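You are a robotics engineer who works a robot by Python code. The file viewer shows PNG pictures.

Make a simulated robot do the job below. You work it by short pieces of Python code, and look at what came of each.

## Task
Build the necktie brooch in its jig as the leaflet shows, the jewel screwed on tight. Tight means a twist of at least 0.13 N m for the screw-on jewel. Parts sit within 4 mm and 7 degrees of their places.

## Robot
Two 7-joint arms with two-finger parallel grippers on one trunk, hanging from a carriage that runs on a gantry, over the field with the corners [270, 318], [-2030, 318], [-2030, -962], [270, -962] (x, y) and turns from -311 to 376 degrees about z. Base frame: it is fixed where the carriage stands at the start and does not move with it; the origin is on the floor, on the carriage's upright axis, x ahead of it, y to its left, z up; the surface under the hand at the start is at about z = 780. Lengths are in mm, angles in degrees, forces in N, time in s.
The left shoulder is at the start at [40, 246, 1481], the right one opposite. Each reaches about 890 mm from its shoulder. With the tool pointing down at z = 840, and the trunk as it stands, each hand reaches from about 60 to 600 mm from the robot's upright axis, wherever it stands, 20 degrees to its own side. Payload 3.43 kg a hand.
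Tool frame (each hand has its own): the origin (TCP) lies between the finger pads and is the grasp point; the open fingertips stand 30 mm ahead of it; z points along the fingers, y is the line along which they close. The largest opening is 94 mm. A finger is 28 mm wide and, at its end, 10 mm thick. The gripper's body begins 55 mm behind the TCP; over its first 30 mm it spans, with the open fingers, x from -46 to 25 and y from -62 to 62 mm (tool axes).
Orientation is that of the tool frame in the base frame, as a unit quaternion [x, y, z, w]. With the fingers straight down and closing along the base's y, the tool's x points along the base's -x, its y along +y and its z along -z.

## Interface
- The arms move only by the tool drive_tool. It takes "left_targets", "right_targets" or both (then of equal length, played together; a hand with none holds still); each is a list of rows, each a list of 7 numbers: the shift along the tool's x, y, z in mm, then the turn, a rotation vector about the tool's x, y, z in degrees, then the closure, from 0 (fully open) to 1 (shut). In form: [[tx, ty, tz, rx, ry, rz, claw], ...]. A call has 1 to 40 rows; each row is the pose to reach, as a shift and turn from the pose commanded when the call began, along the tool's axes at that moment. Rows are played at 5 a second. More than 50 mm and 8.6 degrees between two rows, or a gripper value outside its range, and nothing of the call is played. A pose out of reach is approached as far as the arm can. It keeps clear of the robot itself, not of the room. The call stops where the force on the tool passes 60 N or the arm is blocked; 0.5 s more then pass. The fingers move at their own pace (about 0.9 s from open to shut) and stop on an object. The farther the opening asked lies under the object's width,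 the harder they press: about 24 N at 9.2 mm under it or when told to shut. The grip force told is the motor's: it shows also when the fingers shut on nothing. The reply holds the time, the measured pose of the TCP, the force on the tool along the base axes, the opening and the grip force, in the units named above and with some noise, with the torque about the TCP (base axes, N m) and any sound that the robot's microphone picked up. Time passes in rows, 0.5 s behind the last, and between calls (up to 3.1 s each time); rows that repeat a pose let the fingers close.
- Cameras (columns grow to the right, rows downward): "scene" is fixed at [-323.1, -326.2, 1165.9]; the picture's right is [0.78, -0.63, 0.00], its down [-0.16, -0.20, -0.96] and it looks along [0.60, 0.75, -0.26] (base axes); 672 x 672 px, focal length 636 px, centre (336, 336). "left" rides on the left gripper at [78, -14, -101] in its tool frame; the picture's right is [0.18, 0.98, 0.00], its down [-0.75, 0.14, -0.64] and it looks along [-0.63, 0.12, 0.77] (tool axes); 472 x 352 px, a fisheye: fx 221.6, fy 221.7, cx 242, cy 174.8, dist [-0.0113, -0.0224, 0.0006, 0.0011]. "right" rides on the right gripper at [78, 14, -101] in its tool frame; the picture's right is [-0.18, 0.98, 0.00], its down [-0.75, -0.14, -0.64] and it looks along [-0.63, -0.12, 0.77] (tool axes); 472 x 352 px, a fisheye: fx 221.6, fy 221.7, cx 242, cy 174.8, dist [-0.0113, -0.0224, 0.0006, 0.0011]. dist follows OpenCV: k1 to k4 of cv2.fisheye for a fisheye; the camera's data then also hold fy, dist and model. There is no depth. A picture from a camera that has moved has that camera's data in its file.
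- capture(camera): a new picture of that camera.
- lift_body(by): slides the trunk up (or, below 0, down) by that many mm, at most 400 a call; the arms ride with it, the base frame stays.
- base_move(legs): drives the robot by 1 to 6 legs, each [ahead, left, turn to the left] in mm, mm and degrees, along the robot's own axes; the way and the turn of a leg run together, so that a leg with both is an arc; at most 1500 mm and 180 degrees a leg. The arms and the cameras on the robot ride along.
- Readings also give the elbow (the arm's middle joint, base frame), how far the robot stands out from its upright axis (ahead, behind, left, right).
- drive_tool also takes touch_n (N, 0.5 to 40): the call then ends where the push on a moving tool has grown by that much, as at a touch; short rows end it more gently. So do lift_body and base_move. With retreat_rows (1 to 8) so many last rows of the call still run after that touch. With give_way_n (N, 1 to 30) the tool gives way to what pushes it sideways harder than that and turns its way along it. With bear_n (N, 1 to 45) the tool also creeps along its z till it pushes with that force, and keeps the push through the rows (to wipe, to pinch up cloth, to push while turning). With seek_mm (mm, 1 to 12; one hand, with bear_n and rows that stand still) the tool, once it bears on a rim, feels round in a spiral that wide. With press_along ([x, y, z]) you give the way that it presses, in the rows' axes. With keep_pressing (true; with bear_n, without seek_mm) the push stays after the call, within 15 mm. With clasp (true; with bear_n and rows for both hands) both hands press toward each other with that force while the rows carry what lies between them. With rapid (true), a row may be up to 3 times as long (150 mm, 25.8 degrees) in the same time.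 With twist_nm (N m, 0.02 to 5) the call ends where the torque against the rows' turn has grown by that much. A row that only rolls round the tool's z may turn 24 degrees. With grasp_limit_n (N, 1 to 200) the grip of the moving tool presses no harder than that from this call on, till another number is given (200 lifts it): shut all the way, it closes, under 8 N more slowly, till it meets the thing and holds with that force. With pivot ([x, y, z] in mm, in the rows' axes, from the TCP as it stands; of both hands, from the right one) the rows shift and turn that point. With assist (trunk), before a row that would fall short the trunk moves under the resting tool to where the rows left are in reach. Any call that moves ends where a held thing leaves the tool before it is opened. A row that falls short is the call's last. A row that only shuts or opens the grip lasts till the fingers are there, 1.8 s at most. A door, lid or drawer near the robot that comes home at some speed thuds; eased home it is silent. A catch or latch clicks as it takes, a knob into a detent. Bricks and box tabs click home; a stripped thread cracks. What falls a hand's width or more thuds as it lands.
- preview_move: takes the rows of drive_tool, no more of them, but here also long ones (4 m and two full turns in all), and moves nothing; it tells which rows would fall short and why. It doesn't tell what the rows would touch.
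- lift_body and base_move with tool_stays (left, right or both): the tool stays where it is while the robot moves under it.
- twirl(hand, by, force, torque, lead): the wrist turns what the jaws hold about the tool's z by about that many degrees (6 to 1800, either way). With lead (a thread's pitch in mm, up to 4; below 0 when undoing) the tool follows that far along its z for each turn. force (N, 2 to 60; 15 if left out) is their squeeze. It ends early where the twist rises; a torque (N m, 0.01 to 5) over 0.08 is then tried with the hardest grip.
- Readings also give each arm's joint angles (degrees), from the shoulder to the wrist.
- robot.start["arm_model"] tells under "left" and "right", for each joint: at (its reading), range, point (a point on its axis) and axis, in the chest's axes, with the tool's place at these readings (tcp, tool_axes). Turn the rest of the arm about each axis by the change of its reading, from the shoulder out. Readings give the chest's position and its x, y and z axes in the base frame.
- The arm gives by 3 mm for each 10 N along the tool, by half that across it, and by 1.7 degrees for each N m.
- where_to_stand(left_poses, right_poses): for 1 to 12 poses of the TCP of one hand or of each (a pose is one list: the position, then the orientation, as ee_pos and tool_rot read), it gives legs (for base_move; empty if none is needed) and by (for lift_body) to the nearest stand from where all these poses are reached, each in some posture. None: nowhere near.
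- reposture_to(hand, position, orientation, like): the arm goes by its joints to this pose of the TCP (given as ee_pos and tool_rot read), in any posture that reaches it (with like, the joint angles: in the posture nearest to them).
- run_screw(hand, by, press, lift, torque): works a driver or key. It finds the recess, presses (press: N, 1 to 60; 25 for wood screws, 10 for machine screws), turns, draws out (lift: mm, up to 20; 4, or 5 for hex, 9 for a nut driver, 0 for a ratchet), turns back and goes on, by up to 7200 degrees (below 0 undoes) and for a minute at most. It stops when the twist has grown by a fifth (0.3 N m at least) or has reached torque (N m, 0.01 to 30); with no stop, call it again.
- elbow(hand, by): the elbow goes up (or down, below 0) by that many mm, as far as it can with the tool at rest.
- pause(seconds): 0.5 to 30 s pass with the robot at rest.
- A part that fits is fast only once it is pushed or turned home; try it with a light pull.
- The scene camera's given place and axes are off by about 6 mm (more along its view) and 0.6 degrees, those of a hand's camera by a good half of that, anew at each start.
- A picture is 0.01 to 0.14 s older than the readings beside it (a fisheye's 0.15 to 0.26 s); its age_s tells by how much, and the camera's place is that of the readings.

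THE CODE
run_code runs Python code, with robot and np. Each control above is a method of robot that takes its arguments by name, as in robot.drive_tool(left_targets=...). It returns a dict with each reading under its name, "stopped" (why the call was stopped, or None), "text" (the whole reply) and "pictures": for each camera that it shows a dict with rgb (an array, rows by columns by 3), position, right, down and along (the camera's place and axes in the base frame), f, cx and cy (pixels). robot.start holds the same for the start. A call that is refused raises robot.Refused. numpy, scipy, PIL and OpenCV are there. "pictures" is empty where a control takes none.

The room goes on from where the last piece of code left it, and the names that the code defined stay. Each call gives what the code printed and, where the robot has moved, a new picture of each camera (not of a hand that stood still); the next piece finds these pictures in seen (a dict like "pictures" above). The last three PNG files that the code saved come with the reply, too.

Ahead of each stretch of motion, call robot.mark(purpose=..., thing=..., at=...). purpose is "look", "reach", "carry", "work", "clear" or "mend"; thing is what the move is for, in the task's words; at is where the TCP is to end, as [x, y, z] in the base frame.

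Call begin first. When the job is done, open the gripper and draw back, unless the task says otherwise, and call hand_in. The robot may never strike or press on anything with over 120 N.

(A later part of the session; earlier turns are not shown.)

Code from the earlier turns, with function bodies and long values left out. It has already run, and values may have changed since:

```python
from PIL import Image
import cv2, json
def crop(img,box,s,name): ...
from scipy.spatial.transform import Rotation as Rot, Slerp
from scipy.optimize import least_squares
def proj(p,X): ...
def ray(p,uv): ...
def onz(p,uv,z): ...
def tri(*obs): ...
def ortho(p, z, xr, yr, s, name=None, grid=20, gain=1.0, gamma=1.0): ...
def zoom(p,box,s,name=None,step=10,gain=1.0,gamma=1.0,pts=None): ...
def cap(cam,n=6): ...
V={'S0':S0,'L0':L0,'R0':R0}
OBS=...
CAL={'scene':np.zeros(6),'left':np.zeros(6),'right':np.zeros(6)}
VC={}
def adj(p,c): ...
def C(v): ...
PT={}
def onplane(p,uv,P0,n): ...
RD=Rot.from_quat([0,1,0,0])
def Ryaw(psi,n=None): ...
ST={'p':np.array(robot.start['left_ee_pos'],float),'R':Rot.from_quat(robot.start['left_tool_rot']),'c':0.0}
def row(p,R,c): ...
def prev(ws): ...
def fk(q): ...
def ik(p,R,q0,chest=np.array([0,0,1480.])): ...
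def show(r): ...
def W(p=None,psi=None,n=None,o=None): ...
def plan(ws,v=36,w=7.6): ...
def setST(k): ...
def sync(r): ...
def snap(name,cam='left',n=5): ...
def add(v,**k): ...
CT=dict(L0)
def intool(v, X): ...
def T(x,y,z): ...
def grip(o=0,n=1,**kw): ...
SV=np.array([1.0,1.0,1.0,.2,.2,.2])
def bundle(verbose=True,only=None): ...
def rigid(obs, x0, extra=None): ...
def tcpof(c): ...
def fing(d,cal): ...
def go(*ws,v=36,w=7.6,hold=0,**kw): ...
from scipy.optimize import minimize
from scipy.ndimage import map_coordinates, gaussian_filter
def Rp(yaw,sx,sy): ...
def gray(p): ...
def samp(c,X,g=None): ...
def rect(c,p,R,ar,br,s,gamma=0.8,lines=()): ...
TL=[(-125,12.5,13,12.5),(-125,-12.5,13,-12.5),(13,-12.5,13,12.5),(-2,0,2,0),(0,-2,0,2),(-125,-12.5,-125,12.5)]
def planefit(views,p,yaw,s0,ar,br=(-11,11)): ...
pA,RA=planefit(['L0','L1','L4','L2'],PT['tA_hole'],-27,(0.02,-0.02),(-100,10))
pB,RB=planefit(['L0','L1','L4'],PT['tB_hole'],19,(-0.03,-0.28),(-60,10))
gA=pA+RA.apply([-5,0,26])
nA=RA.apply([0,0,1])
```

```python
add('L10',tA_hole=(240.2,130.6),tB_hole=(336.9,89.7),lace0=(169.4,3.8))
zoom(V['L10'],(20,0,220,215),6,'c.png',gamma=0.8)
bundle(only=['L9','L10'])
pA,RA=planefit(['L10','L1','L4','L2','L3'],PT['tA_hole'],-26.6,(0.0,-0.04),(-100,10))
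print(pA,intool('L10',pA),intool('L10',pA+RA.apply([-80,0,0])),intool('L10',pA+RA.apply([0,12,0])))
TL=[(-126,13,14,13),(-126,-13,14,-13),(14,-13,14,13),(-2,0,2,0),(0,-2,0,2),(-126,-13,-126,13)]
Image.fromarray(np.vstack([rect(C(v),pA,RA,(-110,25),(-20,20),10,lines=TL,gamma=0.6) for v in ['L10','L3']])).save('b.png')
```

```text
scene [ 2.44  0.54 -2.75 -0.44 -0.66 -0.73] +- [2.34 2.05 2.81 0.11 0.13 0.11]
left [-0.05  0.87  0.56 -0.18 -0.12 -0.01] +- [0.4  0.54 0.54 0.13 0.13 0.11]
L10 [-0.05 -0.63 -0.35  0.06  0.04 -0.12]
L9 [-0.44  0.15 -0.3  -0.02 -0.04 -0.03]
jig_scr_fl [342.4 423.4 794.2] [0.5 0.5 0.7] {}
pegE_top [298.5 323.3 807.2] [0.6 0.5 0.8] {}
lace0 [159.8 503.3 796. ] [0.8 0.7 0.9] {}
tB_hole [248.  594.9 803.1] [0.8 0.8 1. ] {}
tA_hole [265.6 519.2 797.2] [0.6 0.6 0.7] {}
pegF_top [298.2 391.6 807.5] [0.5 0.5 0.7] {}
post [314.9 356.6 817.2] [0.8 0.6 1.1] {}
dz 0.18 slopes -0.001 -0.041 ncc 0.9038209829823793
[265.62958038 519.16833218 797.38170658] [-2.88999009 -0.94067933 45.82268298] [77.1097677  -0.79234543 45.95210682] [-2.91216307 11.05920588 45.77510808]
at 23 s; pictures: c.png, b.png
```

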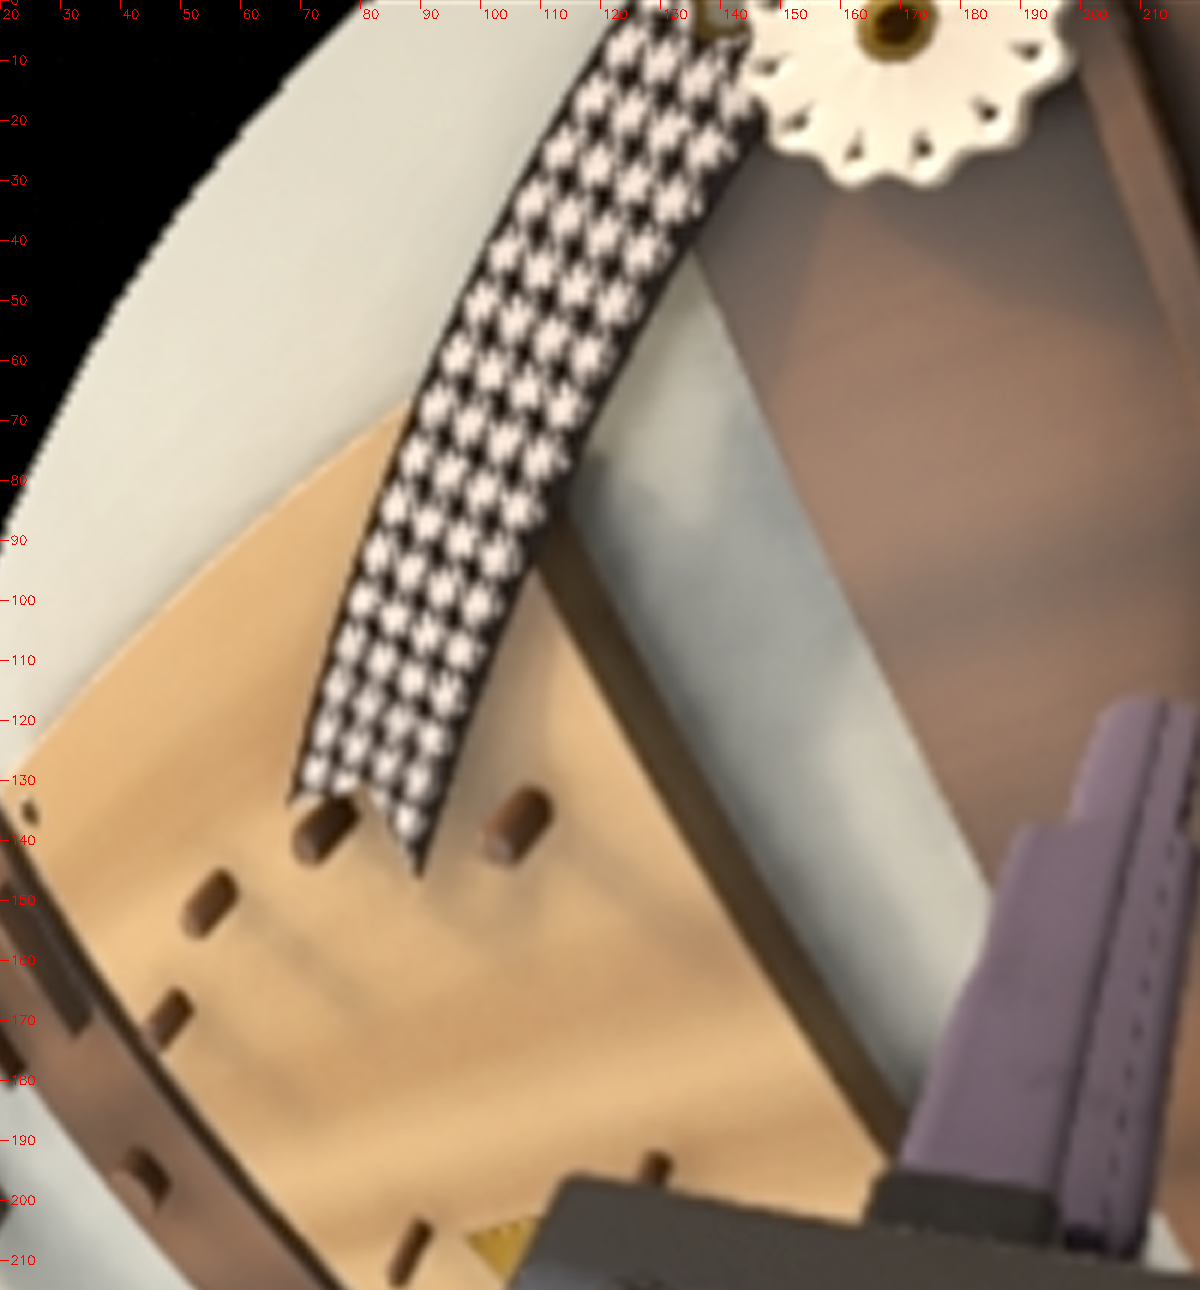

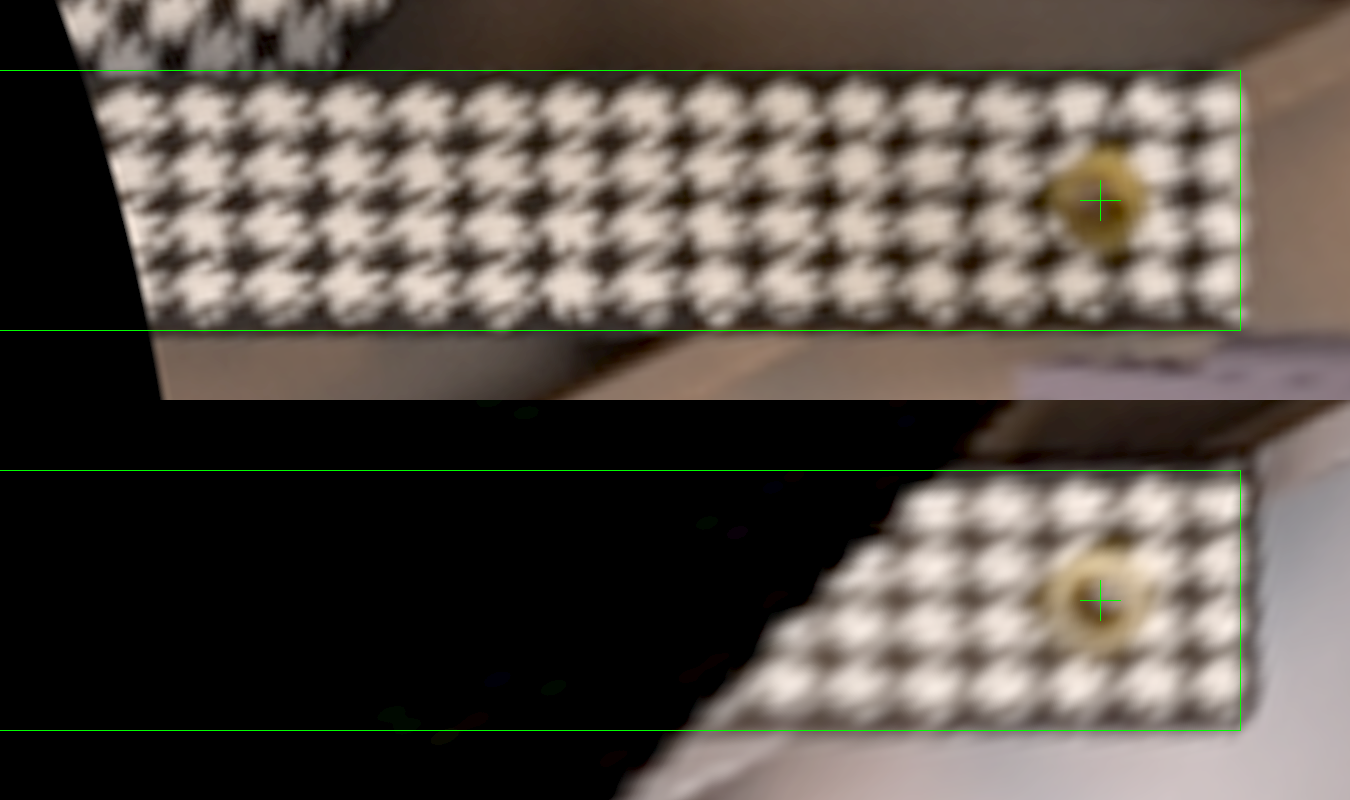

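```python
a_,b_=np.meshgrid(np.arange(-92,13,0.6),np.arange(-11.4,11.5,0.6)); TM=np.stack([a_,b_,0*a_],-1).reshape(-1,3)
TM=TM[np.hypot(TM[:,0],TM[:,1])>5.8]
TT,ok=samp(C('L10'),pA+RA.apply(TM)); TM=TM[ok];TT=TT[ok]
def posefit(c,p,R,M=None,Tm=None,mask=None,verbose=True):
    M=TM if M is None else M; Tm=TT if Tm is None else Tm
    m=samp(c,p+R.apply(M))[1]
    if mask is not None: m&=mask(M)
    M=M[m];t=Tm[m]; t=(t-t.mean())/t.std(); x=np.zeros(6)
    for sg in (1.2,0.5):
        g=gaussian_filter(gray(c),sg)
        def f(x):
            s=samp(c,p+R.apply(x[:3])+(R*Rot.from_rotvec(np.radians(x[3:]))).apply(M),g)[0]; return (s-s.mean())/s.std()-t
        def J(x):
            return np.stack([(f(x+e)-f(x-e))/0.1 for e in np.eye(6)*0.05],1)
        s=least_squares(f,x,J,loss='soft_l1'); x=s.x
    if verbose: print('posefit d',x.round(2),'ncc',round(1-np.mean(s.fun**2)/2,3))
    return p+R.apply(x[:3]),R*Rot.from_rotvec(np.radians(x[3:])),1-np.mean(s.fun**2)/2
def toolcam(v):
    c=C(CT); c['rgb']=V[v]['rgb']; return c
r=go(W(T(2,-0.3,8)),W(T(2,-0.3,19.8)),v=6,touch_n=3)
if not r['stopped']:
    r=grip(0,grasp_limit_n=10)
snap('L11'); zoom(V['L11'],(150,0,350,180),6,'a.png',gamma=0.8)
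ph,Rh,_=posefit(toolcam('L11'),np.array([-5.5,0,26]),RD); print(ph,(Rh*RD.inv()).as_rotvec(degrees=True))
```

```text
5 rows stopped None | t 24.2 pos [260.7 520.  824.6] err [ 1.6 -1.1  1. ] rot err [-0.2   0.03  0.1 ] F [-0.7, -0.2, 0.0] T [0.0, 0.02, -0.03] open 32.7 grip 0.1 q [-12.5, 50.4, -14.7, 73.2, -48.9, -30.7, 36.2] elbow [21.4, 498.6, 1254.8] chest [-0.0, -0.4, 1480.4]
   left joints allow a turn about the tool's z of : [240.0, -360.0]
stopped None | t 25.2 pos [260.9 520.5 824.9] err [ 1.8 -0.6  1.3] rot err [-0.2   0.03  0.1 ] F [0.1, -1.1, -0.8] T [0.0, 0.0, 0.02] open 25.9 grip 9.5 q [-12.5, 50.5, -14.7, 73.2, -48.9, -30.6, 36.2] elbow [23.2, 501.8, 1259.7] chest [-0.0, -0.4, 1480.4]
   left_mean force : [-0.05, -0.21, 0.08]
   right_mean force : [-0.04, 0.0, 0.1]
   left joints allow a turn about the tool's z of : [240.0, -360.0]
posefit d [-1.    0.2  -0.11  0.51 -0.38 -0.15] ncc 0.909
[-4.49983601  0.19684843 26.10511876] [-0.51359251 -0.3778998   0.14799959]
at 25 s; pictures: scene, left, a.png
```

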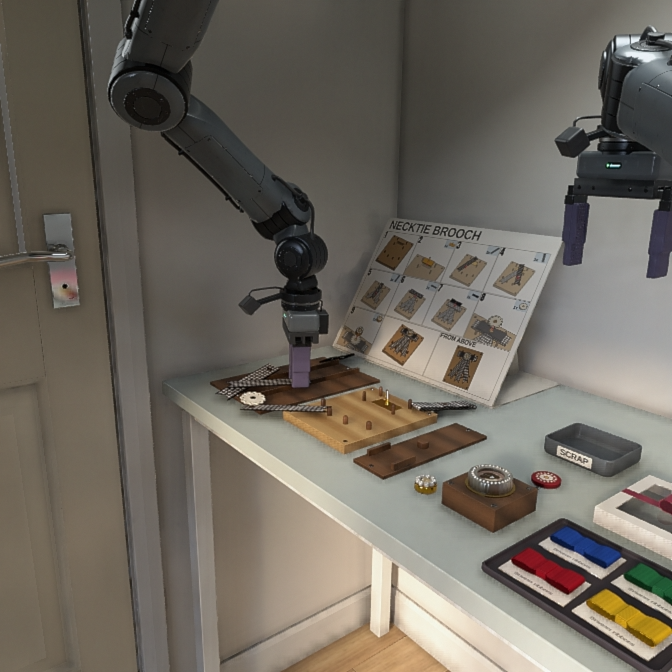

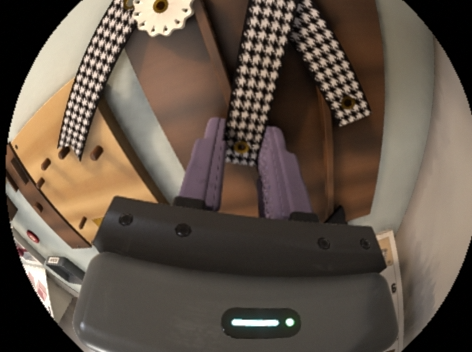

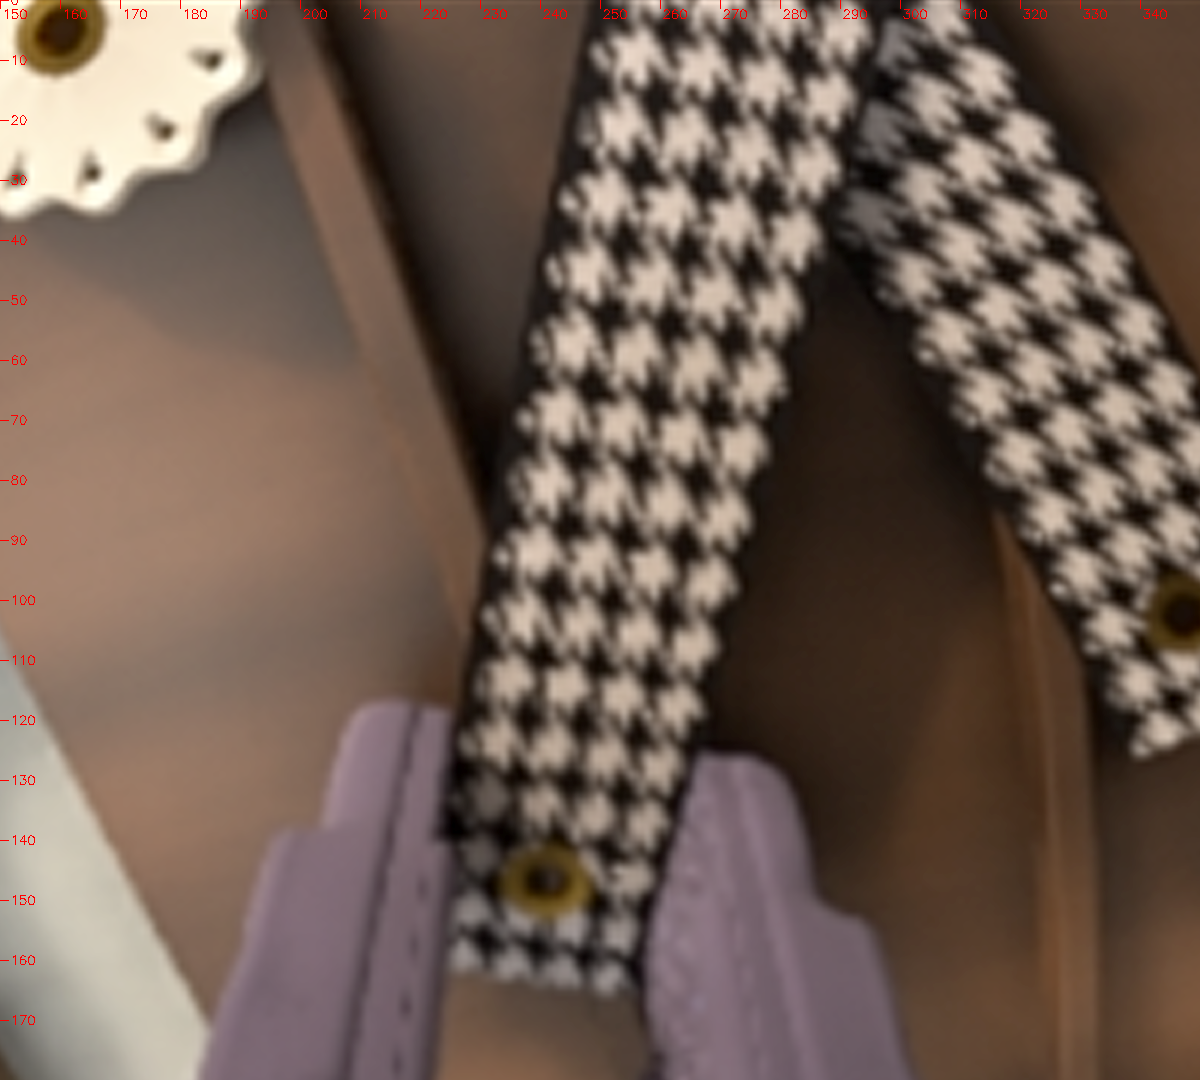

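```python
add('L10',pegD_top=(103.2,141.3),pegC_top=(71.6,141.3),pegB_top=(52.7,153.8),tC_tipF=(89.8,146.6),tC_tipN=(68,134.7),jig_scr_nr=(25,135.3))
POST=np.array([315.2,356.9,818.])
Rg=Ryaw(-22.3); g=POST+[0,0,5.5]-Rg.apply(ph)+[-0.7,0.8,0]
robot.mark(purpose='carry',thing='first tail',at=[g[0],g[1],831.])
r=go(W(ST['p']+[1,-2,24]),W([292,420,859],-24,[0,0,1]),W(g,-22.3),v=26,hold=2)
snap('L12'); zoom(V['L12'],(150,0,350,200),6,'a.png',gamma=0.8,pts=[proj(C('L12'),PT[n]) for n in PT])
ph,Rh,_=posefit(toolcam('L12'),ph,Rh); print(ph,(Rh*RD.inv()).as_rotvec(degrees=True))
V['S5']=cap('scene',6); zoom(V['S5'],(290,365,440,435),10,'b.png',gamma=0.8)
```

```text
11 rows stopped None | t 27.5 pos [310.6 359.1 849.9] err [ 0.3 -0.1  0.3] rot err [ 0.22 -0.04  0.04] F [0.0, 0.7, 0.3] T [0.02, -0.03, -0.02] open 25.8 grip 8.8 q [-5.5, 39.4, -18.5, 86.4, -59.3, -48.7, 56.3] elbow [45.1, 456.4, 1213.3] chest [-0.0, -0.3, 1480.4]
   left_mean force : [0.08, 0.13, -0.45]
   right_mean force : [0.11, -0.09, -0.13]
   left joints allow a turn about the tool's z of : [260.0, -250.0]
posefit d [-0.02 -0.03  0.03  0.29  0.11 -0.02] ncc 0.877
[-4.48455564  0.16970711 26.07806072] [-0.7996259  -0.2706812   0.16718692]
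at 28 s; pictures: scene, left, a.png, b.png
```

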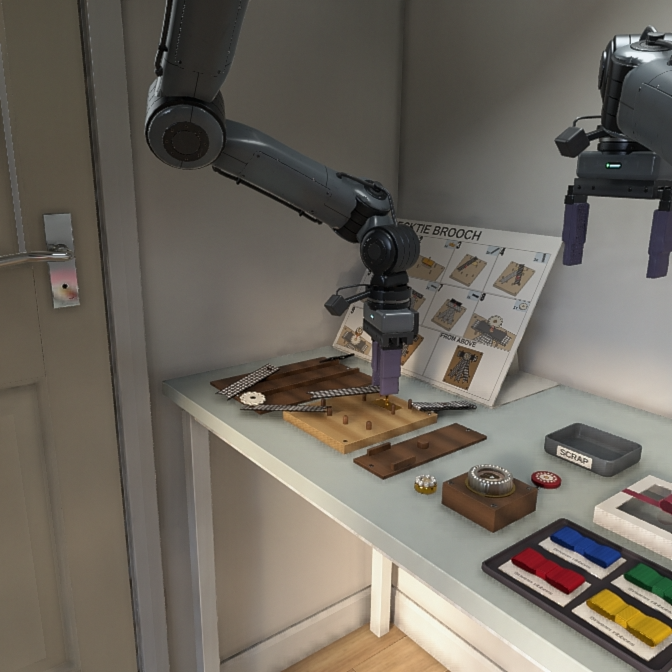

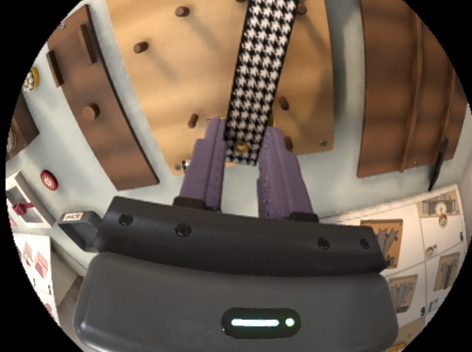

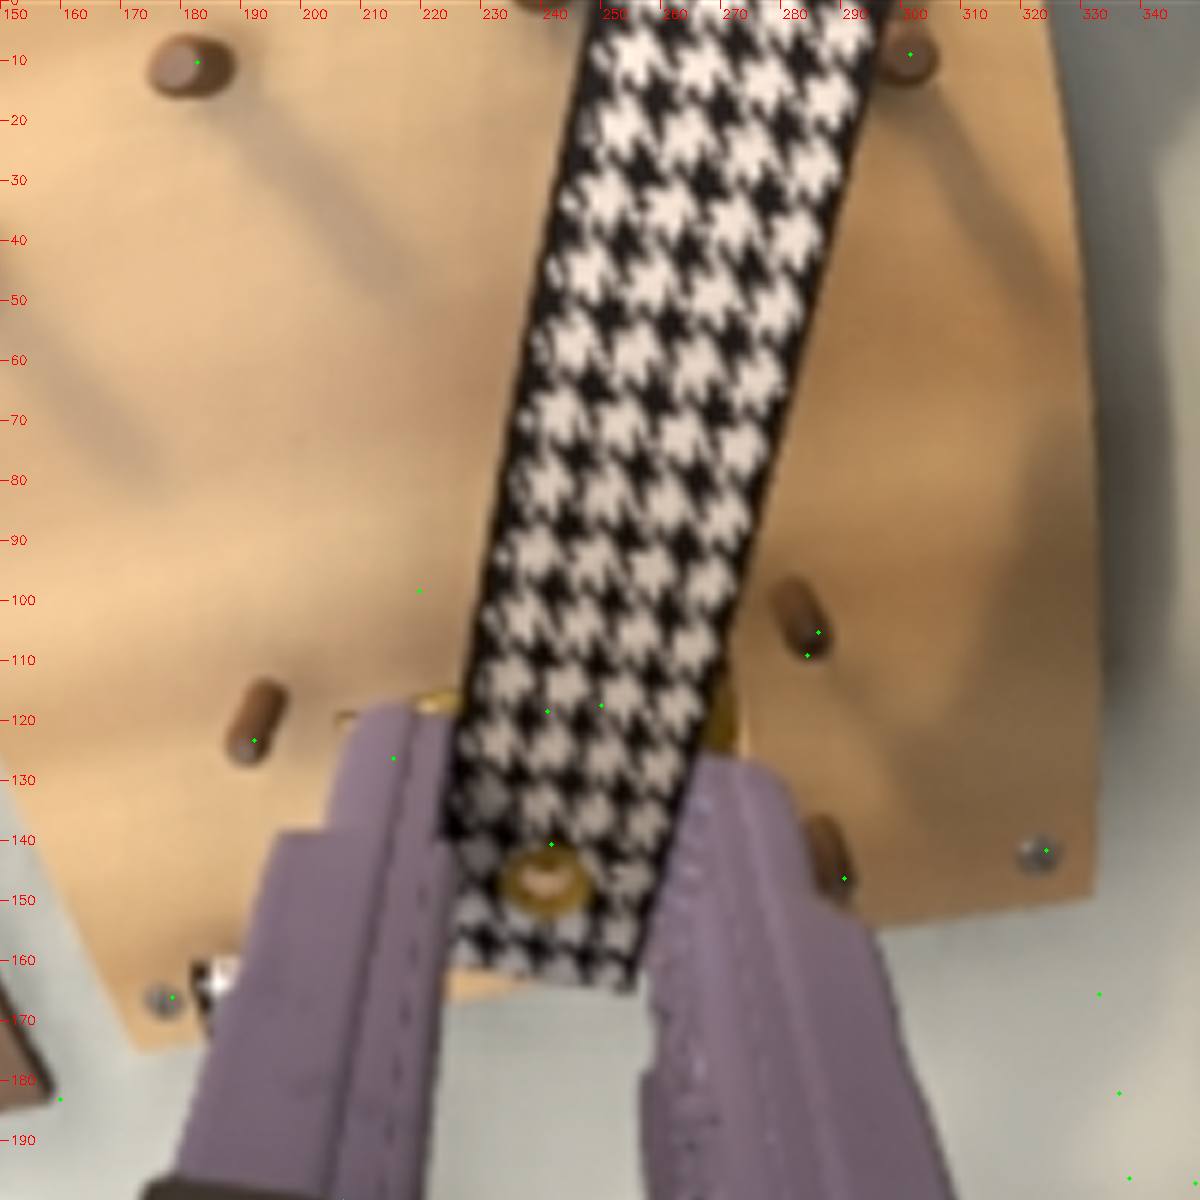

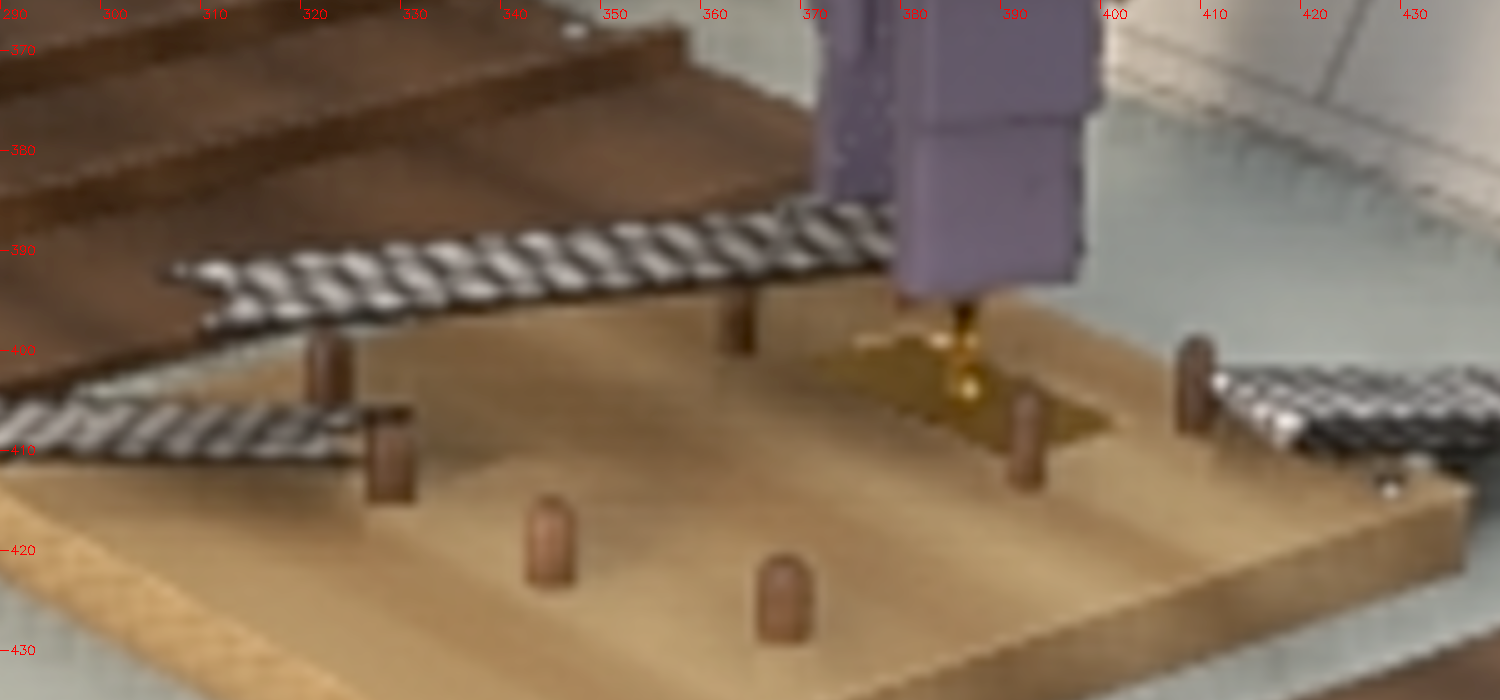

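```python
def localize(v,**k):
    add(v,**k); names=[n for n in OBS if v in OBS[n] and n in PT]
    X=np.array([PT[n] for n in names]); uv=np.array([OBS[n][v] for n in names])
    f=lambda x:np.concatenate([x/SV,((proj(adj(V[v],CAL['left']+x),X)-uv)/0.35).ravel()])
    s=least_squares(f,np.zeros(6)); VC[v]=s.x
    pt_,Rt_=tcpof(v); print(v,'vc',s.x.round(2),'res',(s.fun[6:]*.35).round(1),'tcp',pt_.round(1),'-reading',(pt_-V[v]['tcp']).round(1),'-cmd',(pt_-V[v]['cmd']).round(1),'rot-cmd',(Rt_*ST['R'].inv()).as_rotvec(degrees=True).round(2)); return pt_,Rt_
pt_,Rt_=localize('L12',jig_scr_fl=(323.1,142.5),jig_scr_fr=(177.4,166.9),pegE_top=(191.2,124.4),pegF_top=(285.2,106.3),pegH_top=(289.2,147.3))
e=pt_+Rt_.apply(ph); print('eyelet',e,'post',PT['post'])
Rw=Rt_*Rh
for n in ['pegC_top','pegD_top']: print(n,Rw.inv().apply(PT[n]-e).round(1))
print('eyelet by ring',onz(C(CT),(240.9,147.2),26))
print('post L9',[onz(C('L9'),(243.4,132.3),z).round(1) for z in (816,817,818)], 'plate corners',[onz(C('L9'),uv,794).round(1) for uv in [(213.5,101.5),(275,110.4),(269.3,136)]])
Image.fromarray(rect(toolcam('L12'),ph,Rh,(-40,25),(-20,20),20,lines=TL,gamma=0.7)).save('a.png')
ortho(C('L9'),794,(295,335),(325,390),20,'b.png',grid=5)
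```

```text
L12 vc [ 0.59 -0.54 -0.18  0.05  0.14 -0.04] res [ 0.1  0.   0.1  0.  -0.1 -0.  -0.1  0.   0.1 -0.1] tcp [311.6 358.4 849.1] -reading [ 1.  -0.7 -0.8] -cmd [ 1.3 -0.8 -0.5] rot-cmd [0.22 0.02 0.27]
eyelet [315.78857825 357.01765394 823.0172179 ] post [314.94542125 356.64330081 817.17005588]
pegC_top [-98.5 -18.7 -18.5]
pegD_top [-98.3  19.1 -20.6]
eyelet by ring [-4.55545882 -0.07534273 26.        ]
post L9 [array([315.5, 356.8, 816. ]), array([314.9, 356.7, 817. ]), array([314.4, 356.6, 818. ])] plate corners [array([302.7, 330.9, 794. ]), array([303. , 381.1, 794. ]), array([327.6, 381.6, 794. ])]
at 28 s; pictures: a.png, b.png
```

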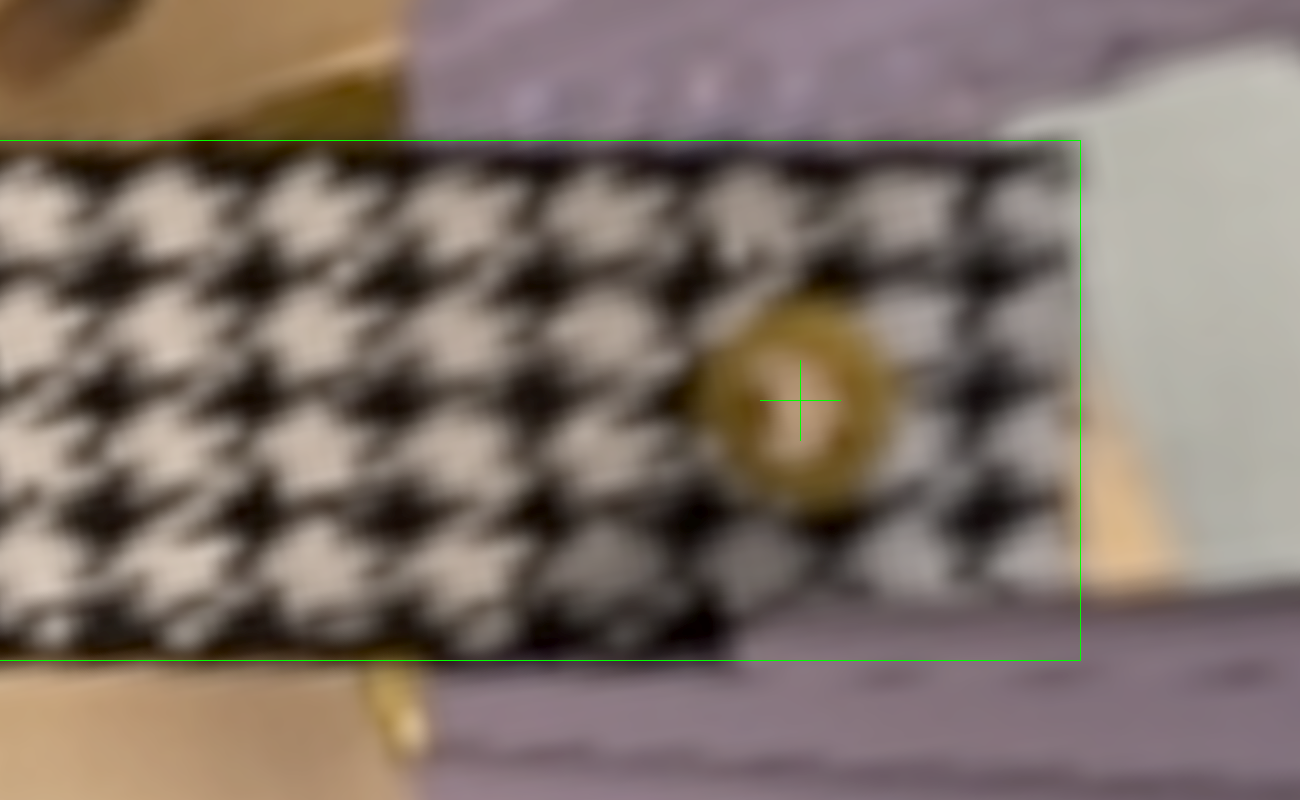

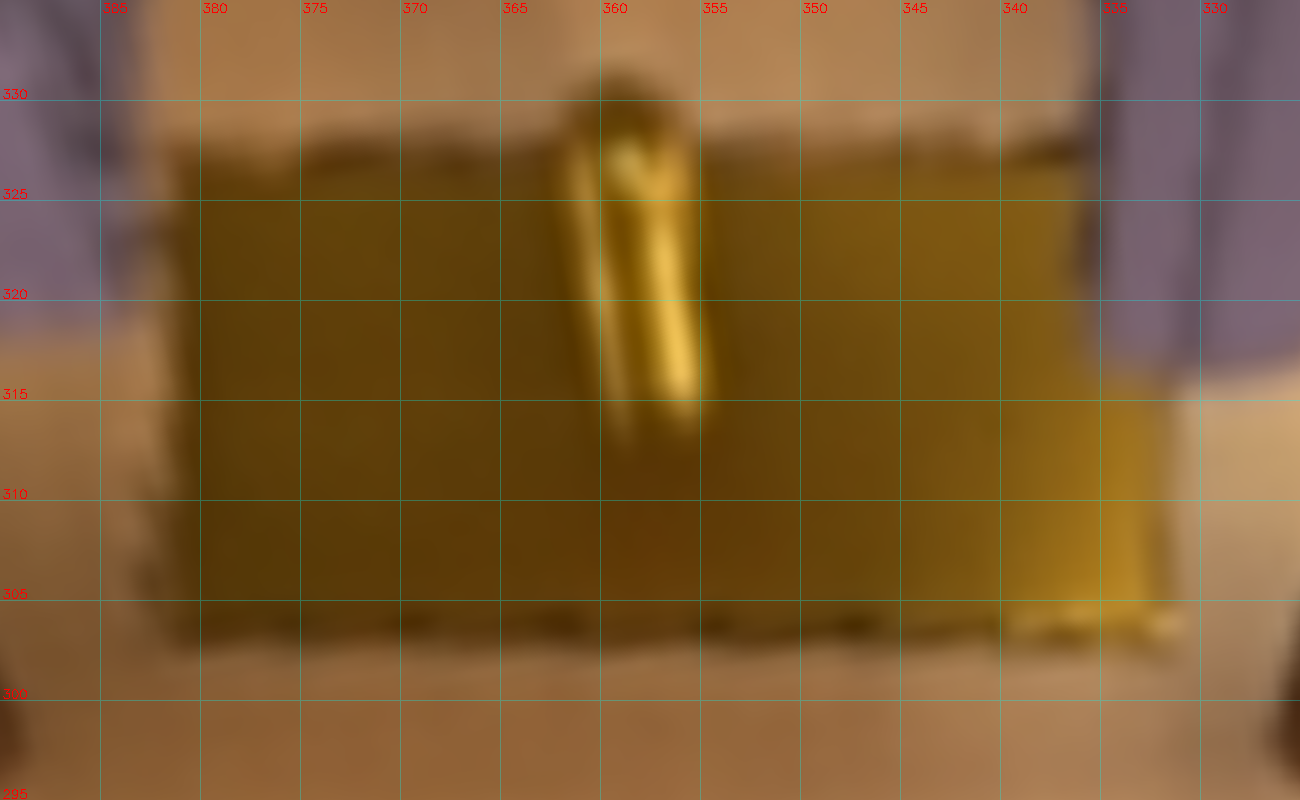

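```python
POST=np.array([315.2,356.6,818.])
p=ST['p']+[-0.5,-0.3,0]
r=go(W(p+[0,0,-2]),W(p+[0,0,-17.5]),v=2.2,touch_n=2.5)
snap('L13'); zoom(V['L13'],(150,0,350,200),6,'a.png',gamma=0.8,pts=[proj(C('L13'),PT[n]) for n in PT if n[:3] in('jig','peg')])
ph,Rh,_=posefit(toolcam('L13'),ph,Rh); print(ph,(Rh*RD.inv()).as_rotvec(degrees=True))
V['S6']=cap('scene',6); zoom(V['S6'],(290,365,440,435),10,'b.png',gamma=0.8)
```

```text
9 rows stopped None | t 29.6 pos [309.3 359.9 832.4] err [-0.5  1.   0.3] rot err [ 0.22 -0.04  0.04] F [0.6, -0.2, -0.1] T [0.04, 0.03, -0.02] open 25.8 grip 8.7 q [-5.1, 38.8, -20.2, 83.4, -55.2, -47.6, 52.8] elbow [47.0, 449.3, 1210.5] chest [-0.0, -0.4, 1480.4]
   left joints allow a turn about the tool's z of : [260.0, -250.0]
posefit d [ 0.   -0.   -0.07 -0.07  0.07 -0.03] ncc 0.864
[-4.48650186  0.1705871  26.15298189] [-0.7341791  -0.19710051  0.19638063]
at 30 s; pictures: scene, left, a.png, b.png
```

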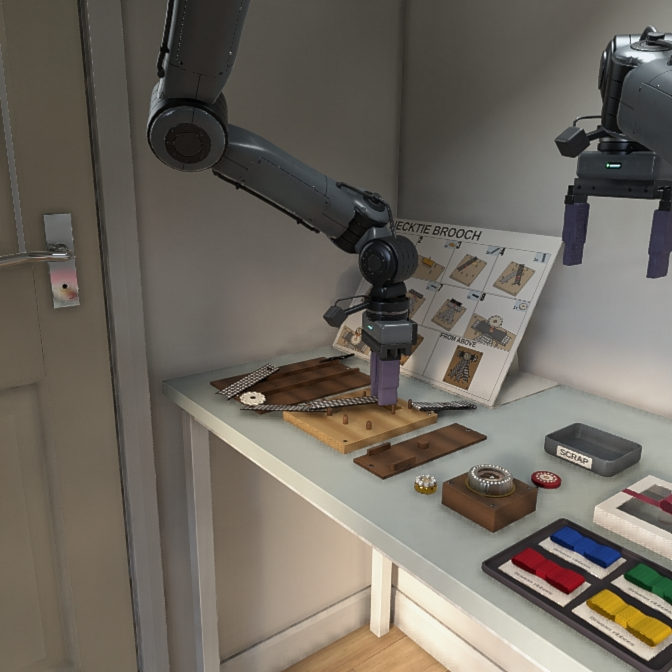

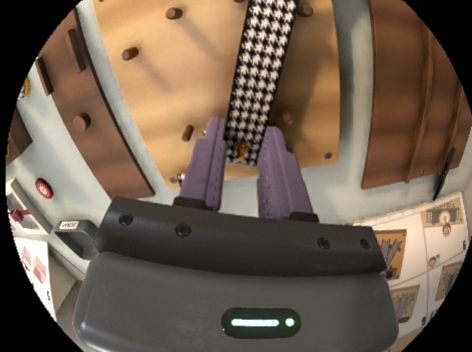

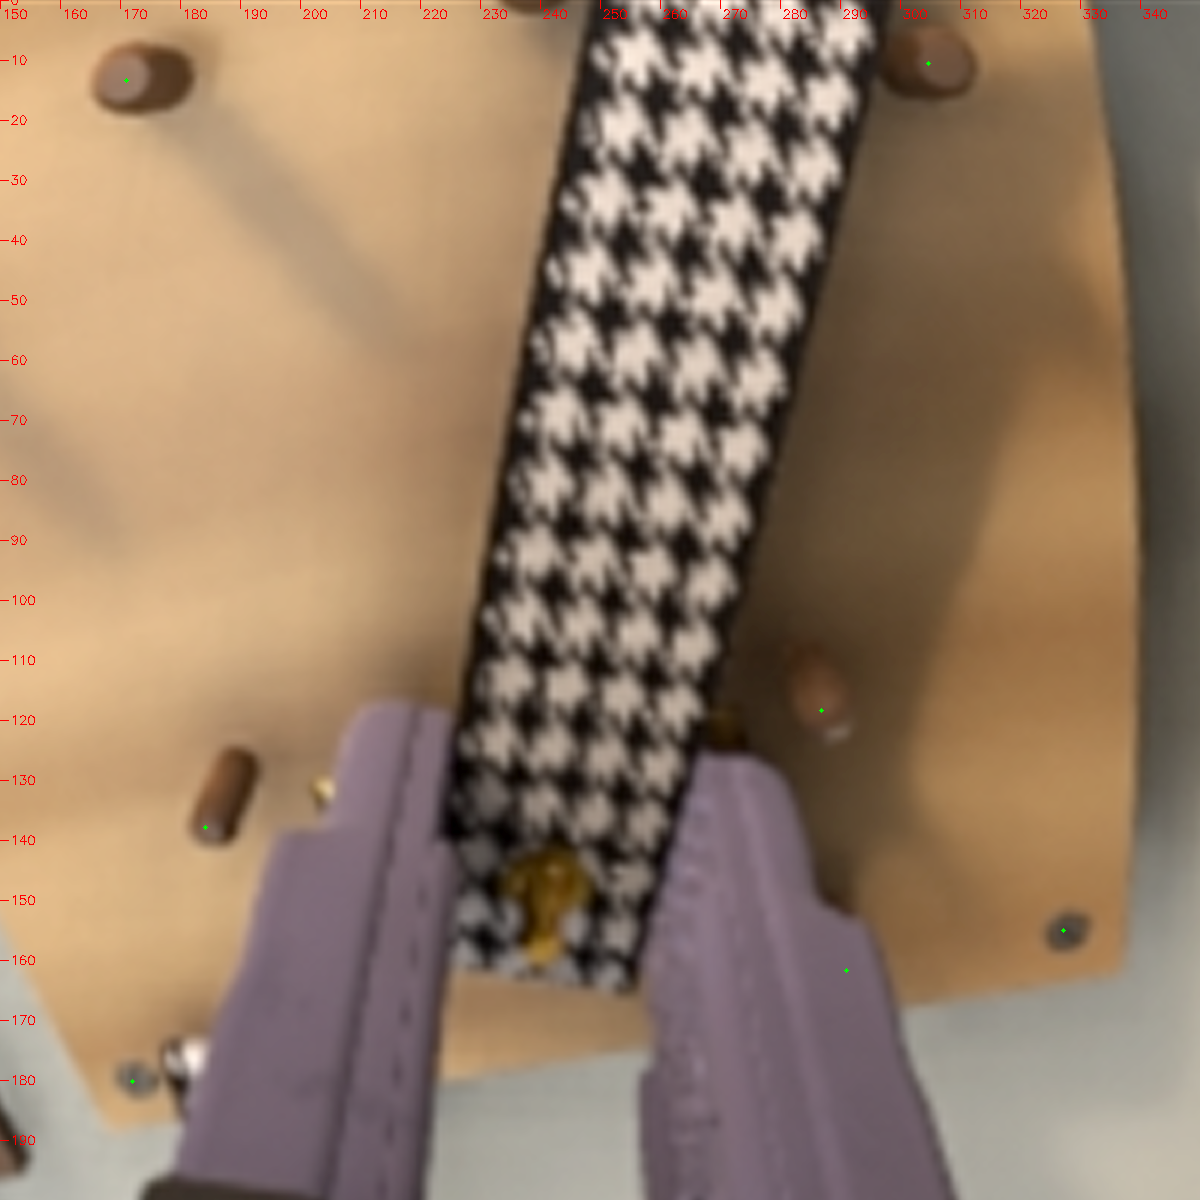

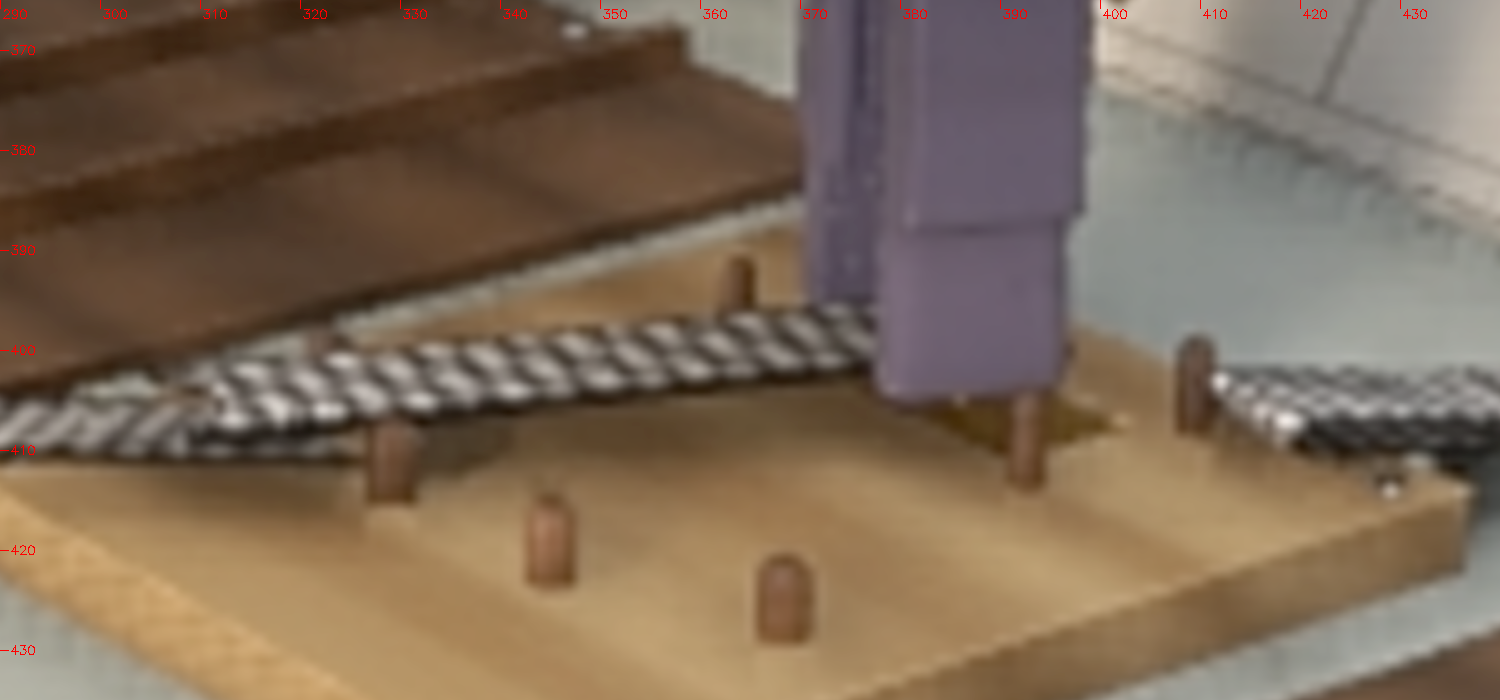

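```python
localize('L13',jig_scr_fl=(327.8,155.1),jig_scr_fr=(172.7,179.8),pegE_top=(185.2,137.8))
add('L11',tA_hole=(240.9,147.2),tB_hole=(347,102.2),lace0=(159.9,5.4)); del OBS['tA_hole']['L11']
bundle(only=['L10'])
pC0=np.array([145.5,484.5,790.])
pC,RC=planefit(['L0','L1','L10'],pC0,126.4,(-0.06,0.075),(-118,-22))
Image.fromarray(np.vstack([rect(C(v),pC,RC,(-140,35),(-20,50),6,lines=TL) for v in ['L0','L10','S0']])).save('a.png')
print(pC,RC.apply([0,0,1]),(pC+RC.apply([[0,0,0],[0,13,0],[-49,-13,0],[-49,13,0],[-126,-13,0],[-126,13,0]])).round(1))
zoom(V['L11'],(20,0,220,215),6,'b.png',gamma=0.8)
zoom(V['S6'],(205,355,305,425),14,'c.png',gamma=0.8)
```

```text
L13 vc [-0.43 -0.01 -0.25 -0.04 -0.05 -0.06] res [ 0.   0.2 -0.  -0.  -0.  -0.1] tcp [310.4 359.9 832.3] -reading [ 1.1  0.  -0.1] -cmd [0.6 1.  0.2] rot-cmd [-0.02 -0.03  0.17]
scene [ 2.59  0.3  -2.79 -0.44 -0.67 -0.71] +- [2.3  2.02 2.71 0.11 0.13 0.11]
left [-0.11  0.83  0.52 -0.19 -0.09 -0.01] +- [0.38 0.53 0.53 0.13 0.12 0.1 ]
L10 [-0.07 -0.8   0.13  0.1   0.03 -0.03]
jig_scr_nr [180.  292.1 793.9] [0.7 0.7 0.8] {}
pegB_top [218.2 339.1 803.5] [0.7 0.6 0.8] {}
lace0 [159.9 503.5 796.1] [0.7 0.6 0.8] {}
tB_hole [247.9 594.7 803.3] [0.7 0.8 1. ] {}
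tA_hole [265.6 519.2 797.2] [0.6 0.6 0.7] {}
pegC_top [217.9 377.2 804.1] [0.6 0.6 0.8] {}
pegD_top [232.2 411.7 803.6] [0.6 0.5 0.7] {'S0': [0.0, -0.7]}
tC_tipF [232.1 390.1 800.1] [0.7 1.3 1.7] {}
tC_tipN [211.4 374.7 802. ] [0.7 0.7 0.8] {}
dz -0.18 slopes 0.008 0.125 ncc 0.8916664692287006
[145.5        484.5        789.81980446] [0.00792558 0.12384988 0.99226931] [[145.5 484.5 789.8]
 [135.  476.9 790.9]
 [185.1 453.  793.4]
 [164.1 437.7 795.5]
 [230.8 391.5 800.7]
 [209.9 376.2 802.8]]
at 30 s; pictures: a.png, b.png, c.png
```

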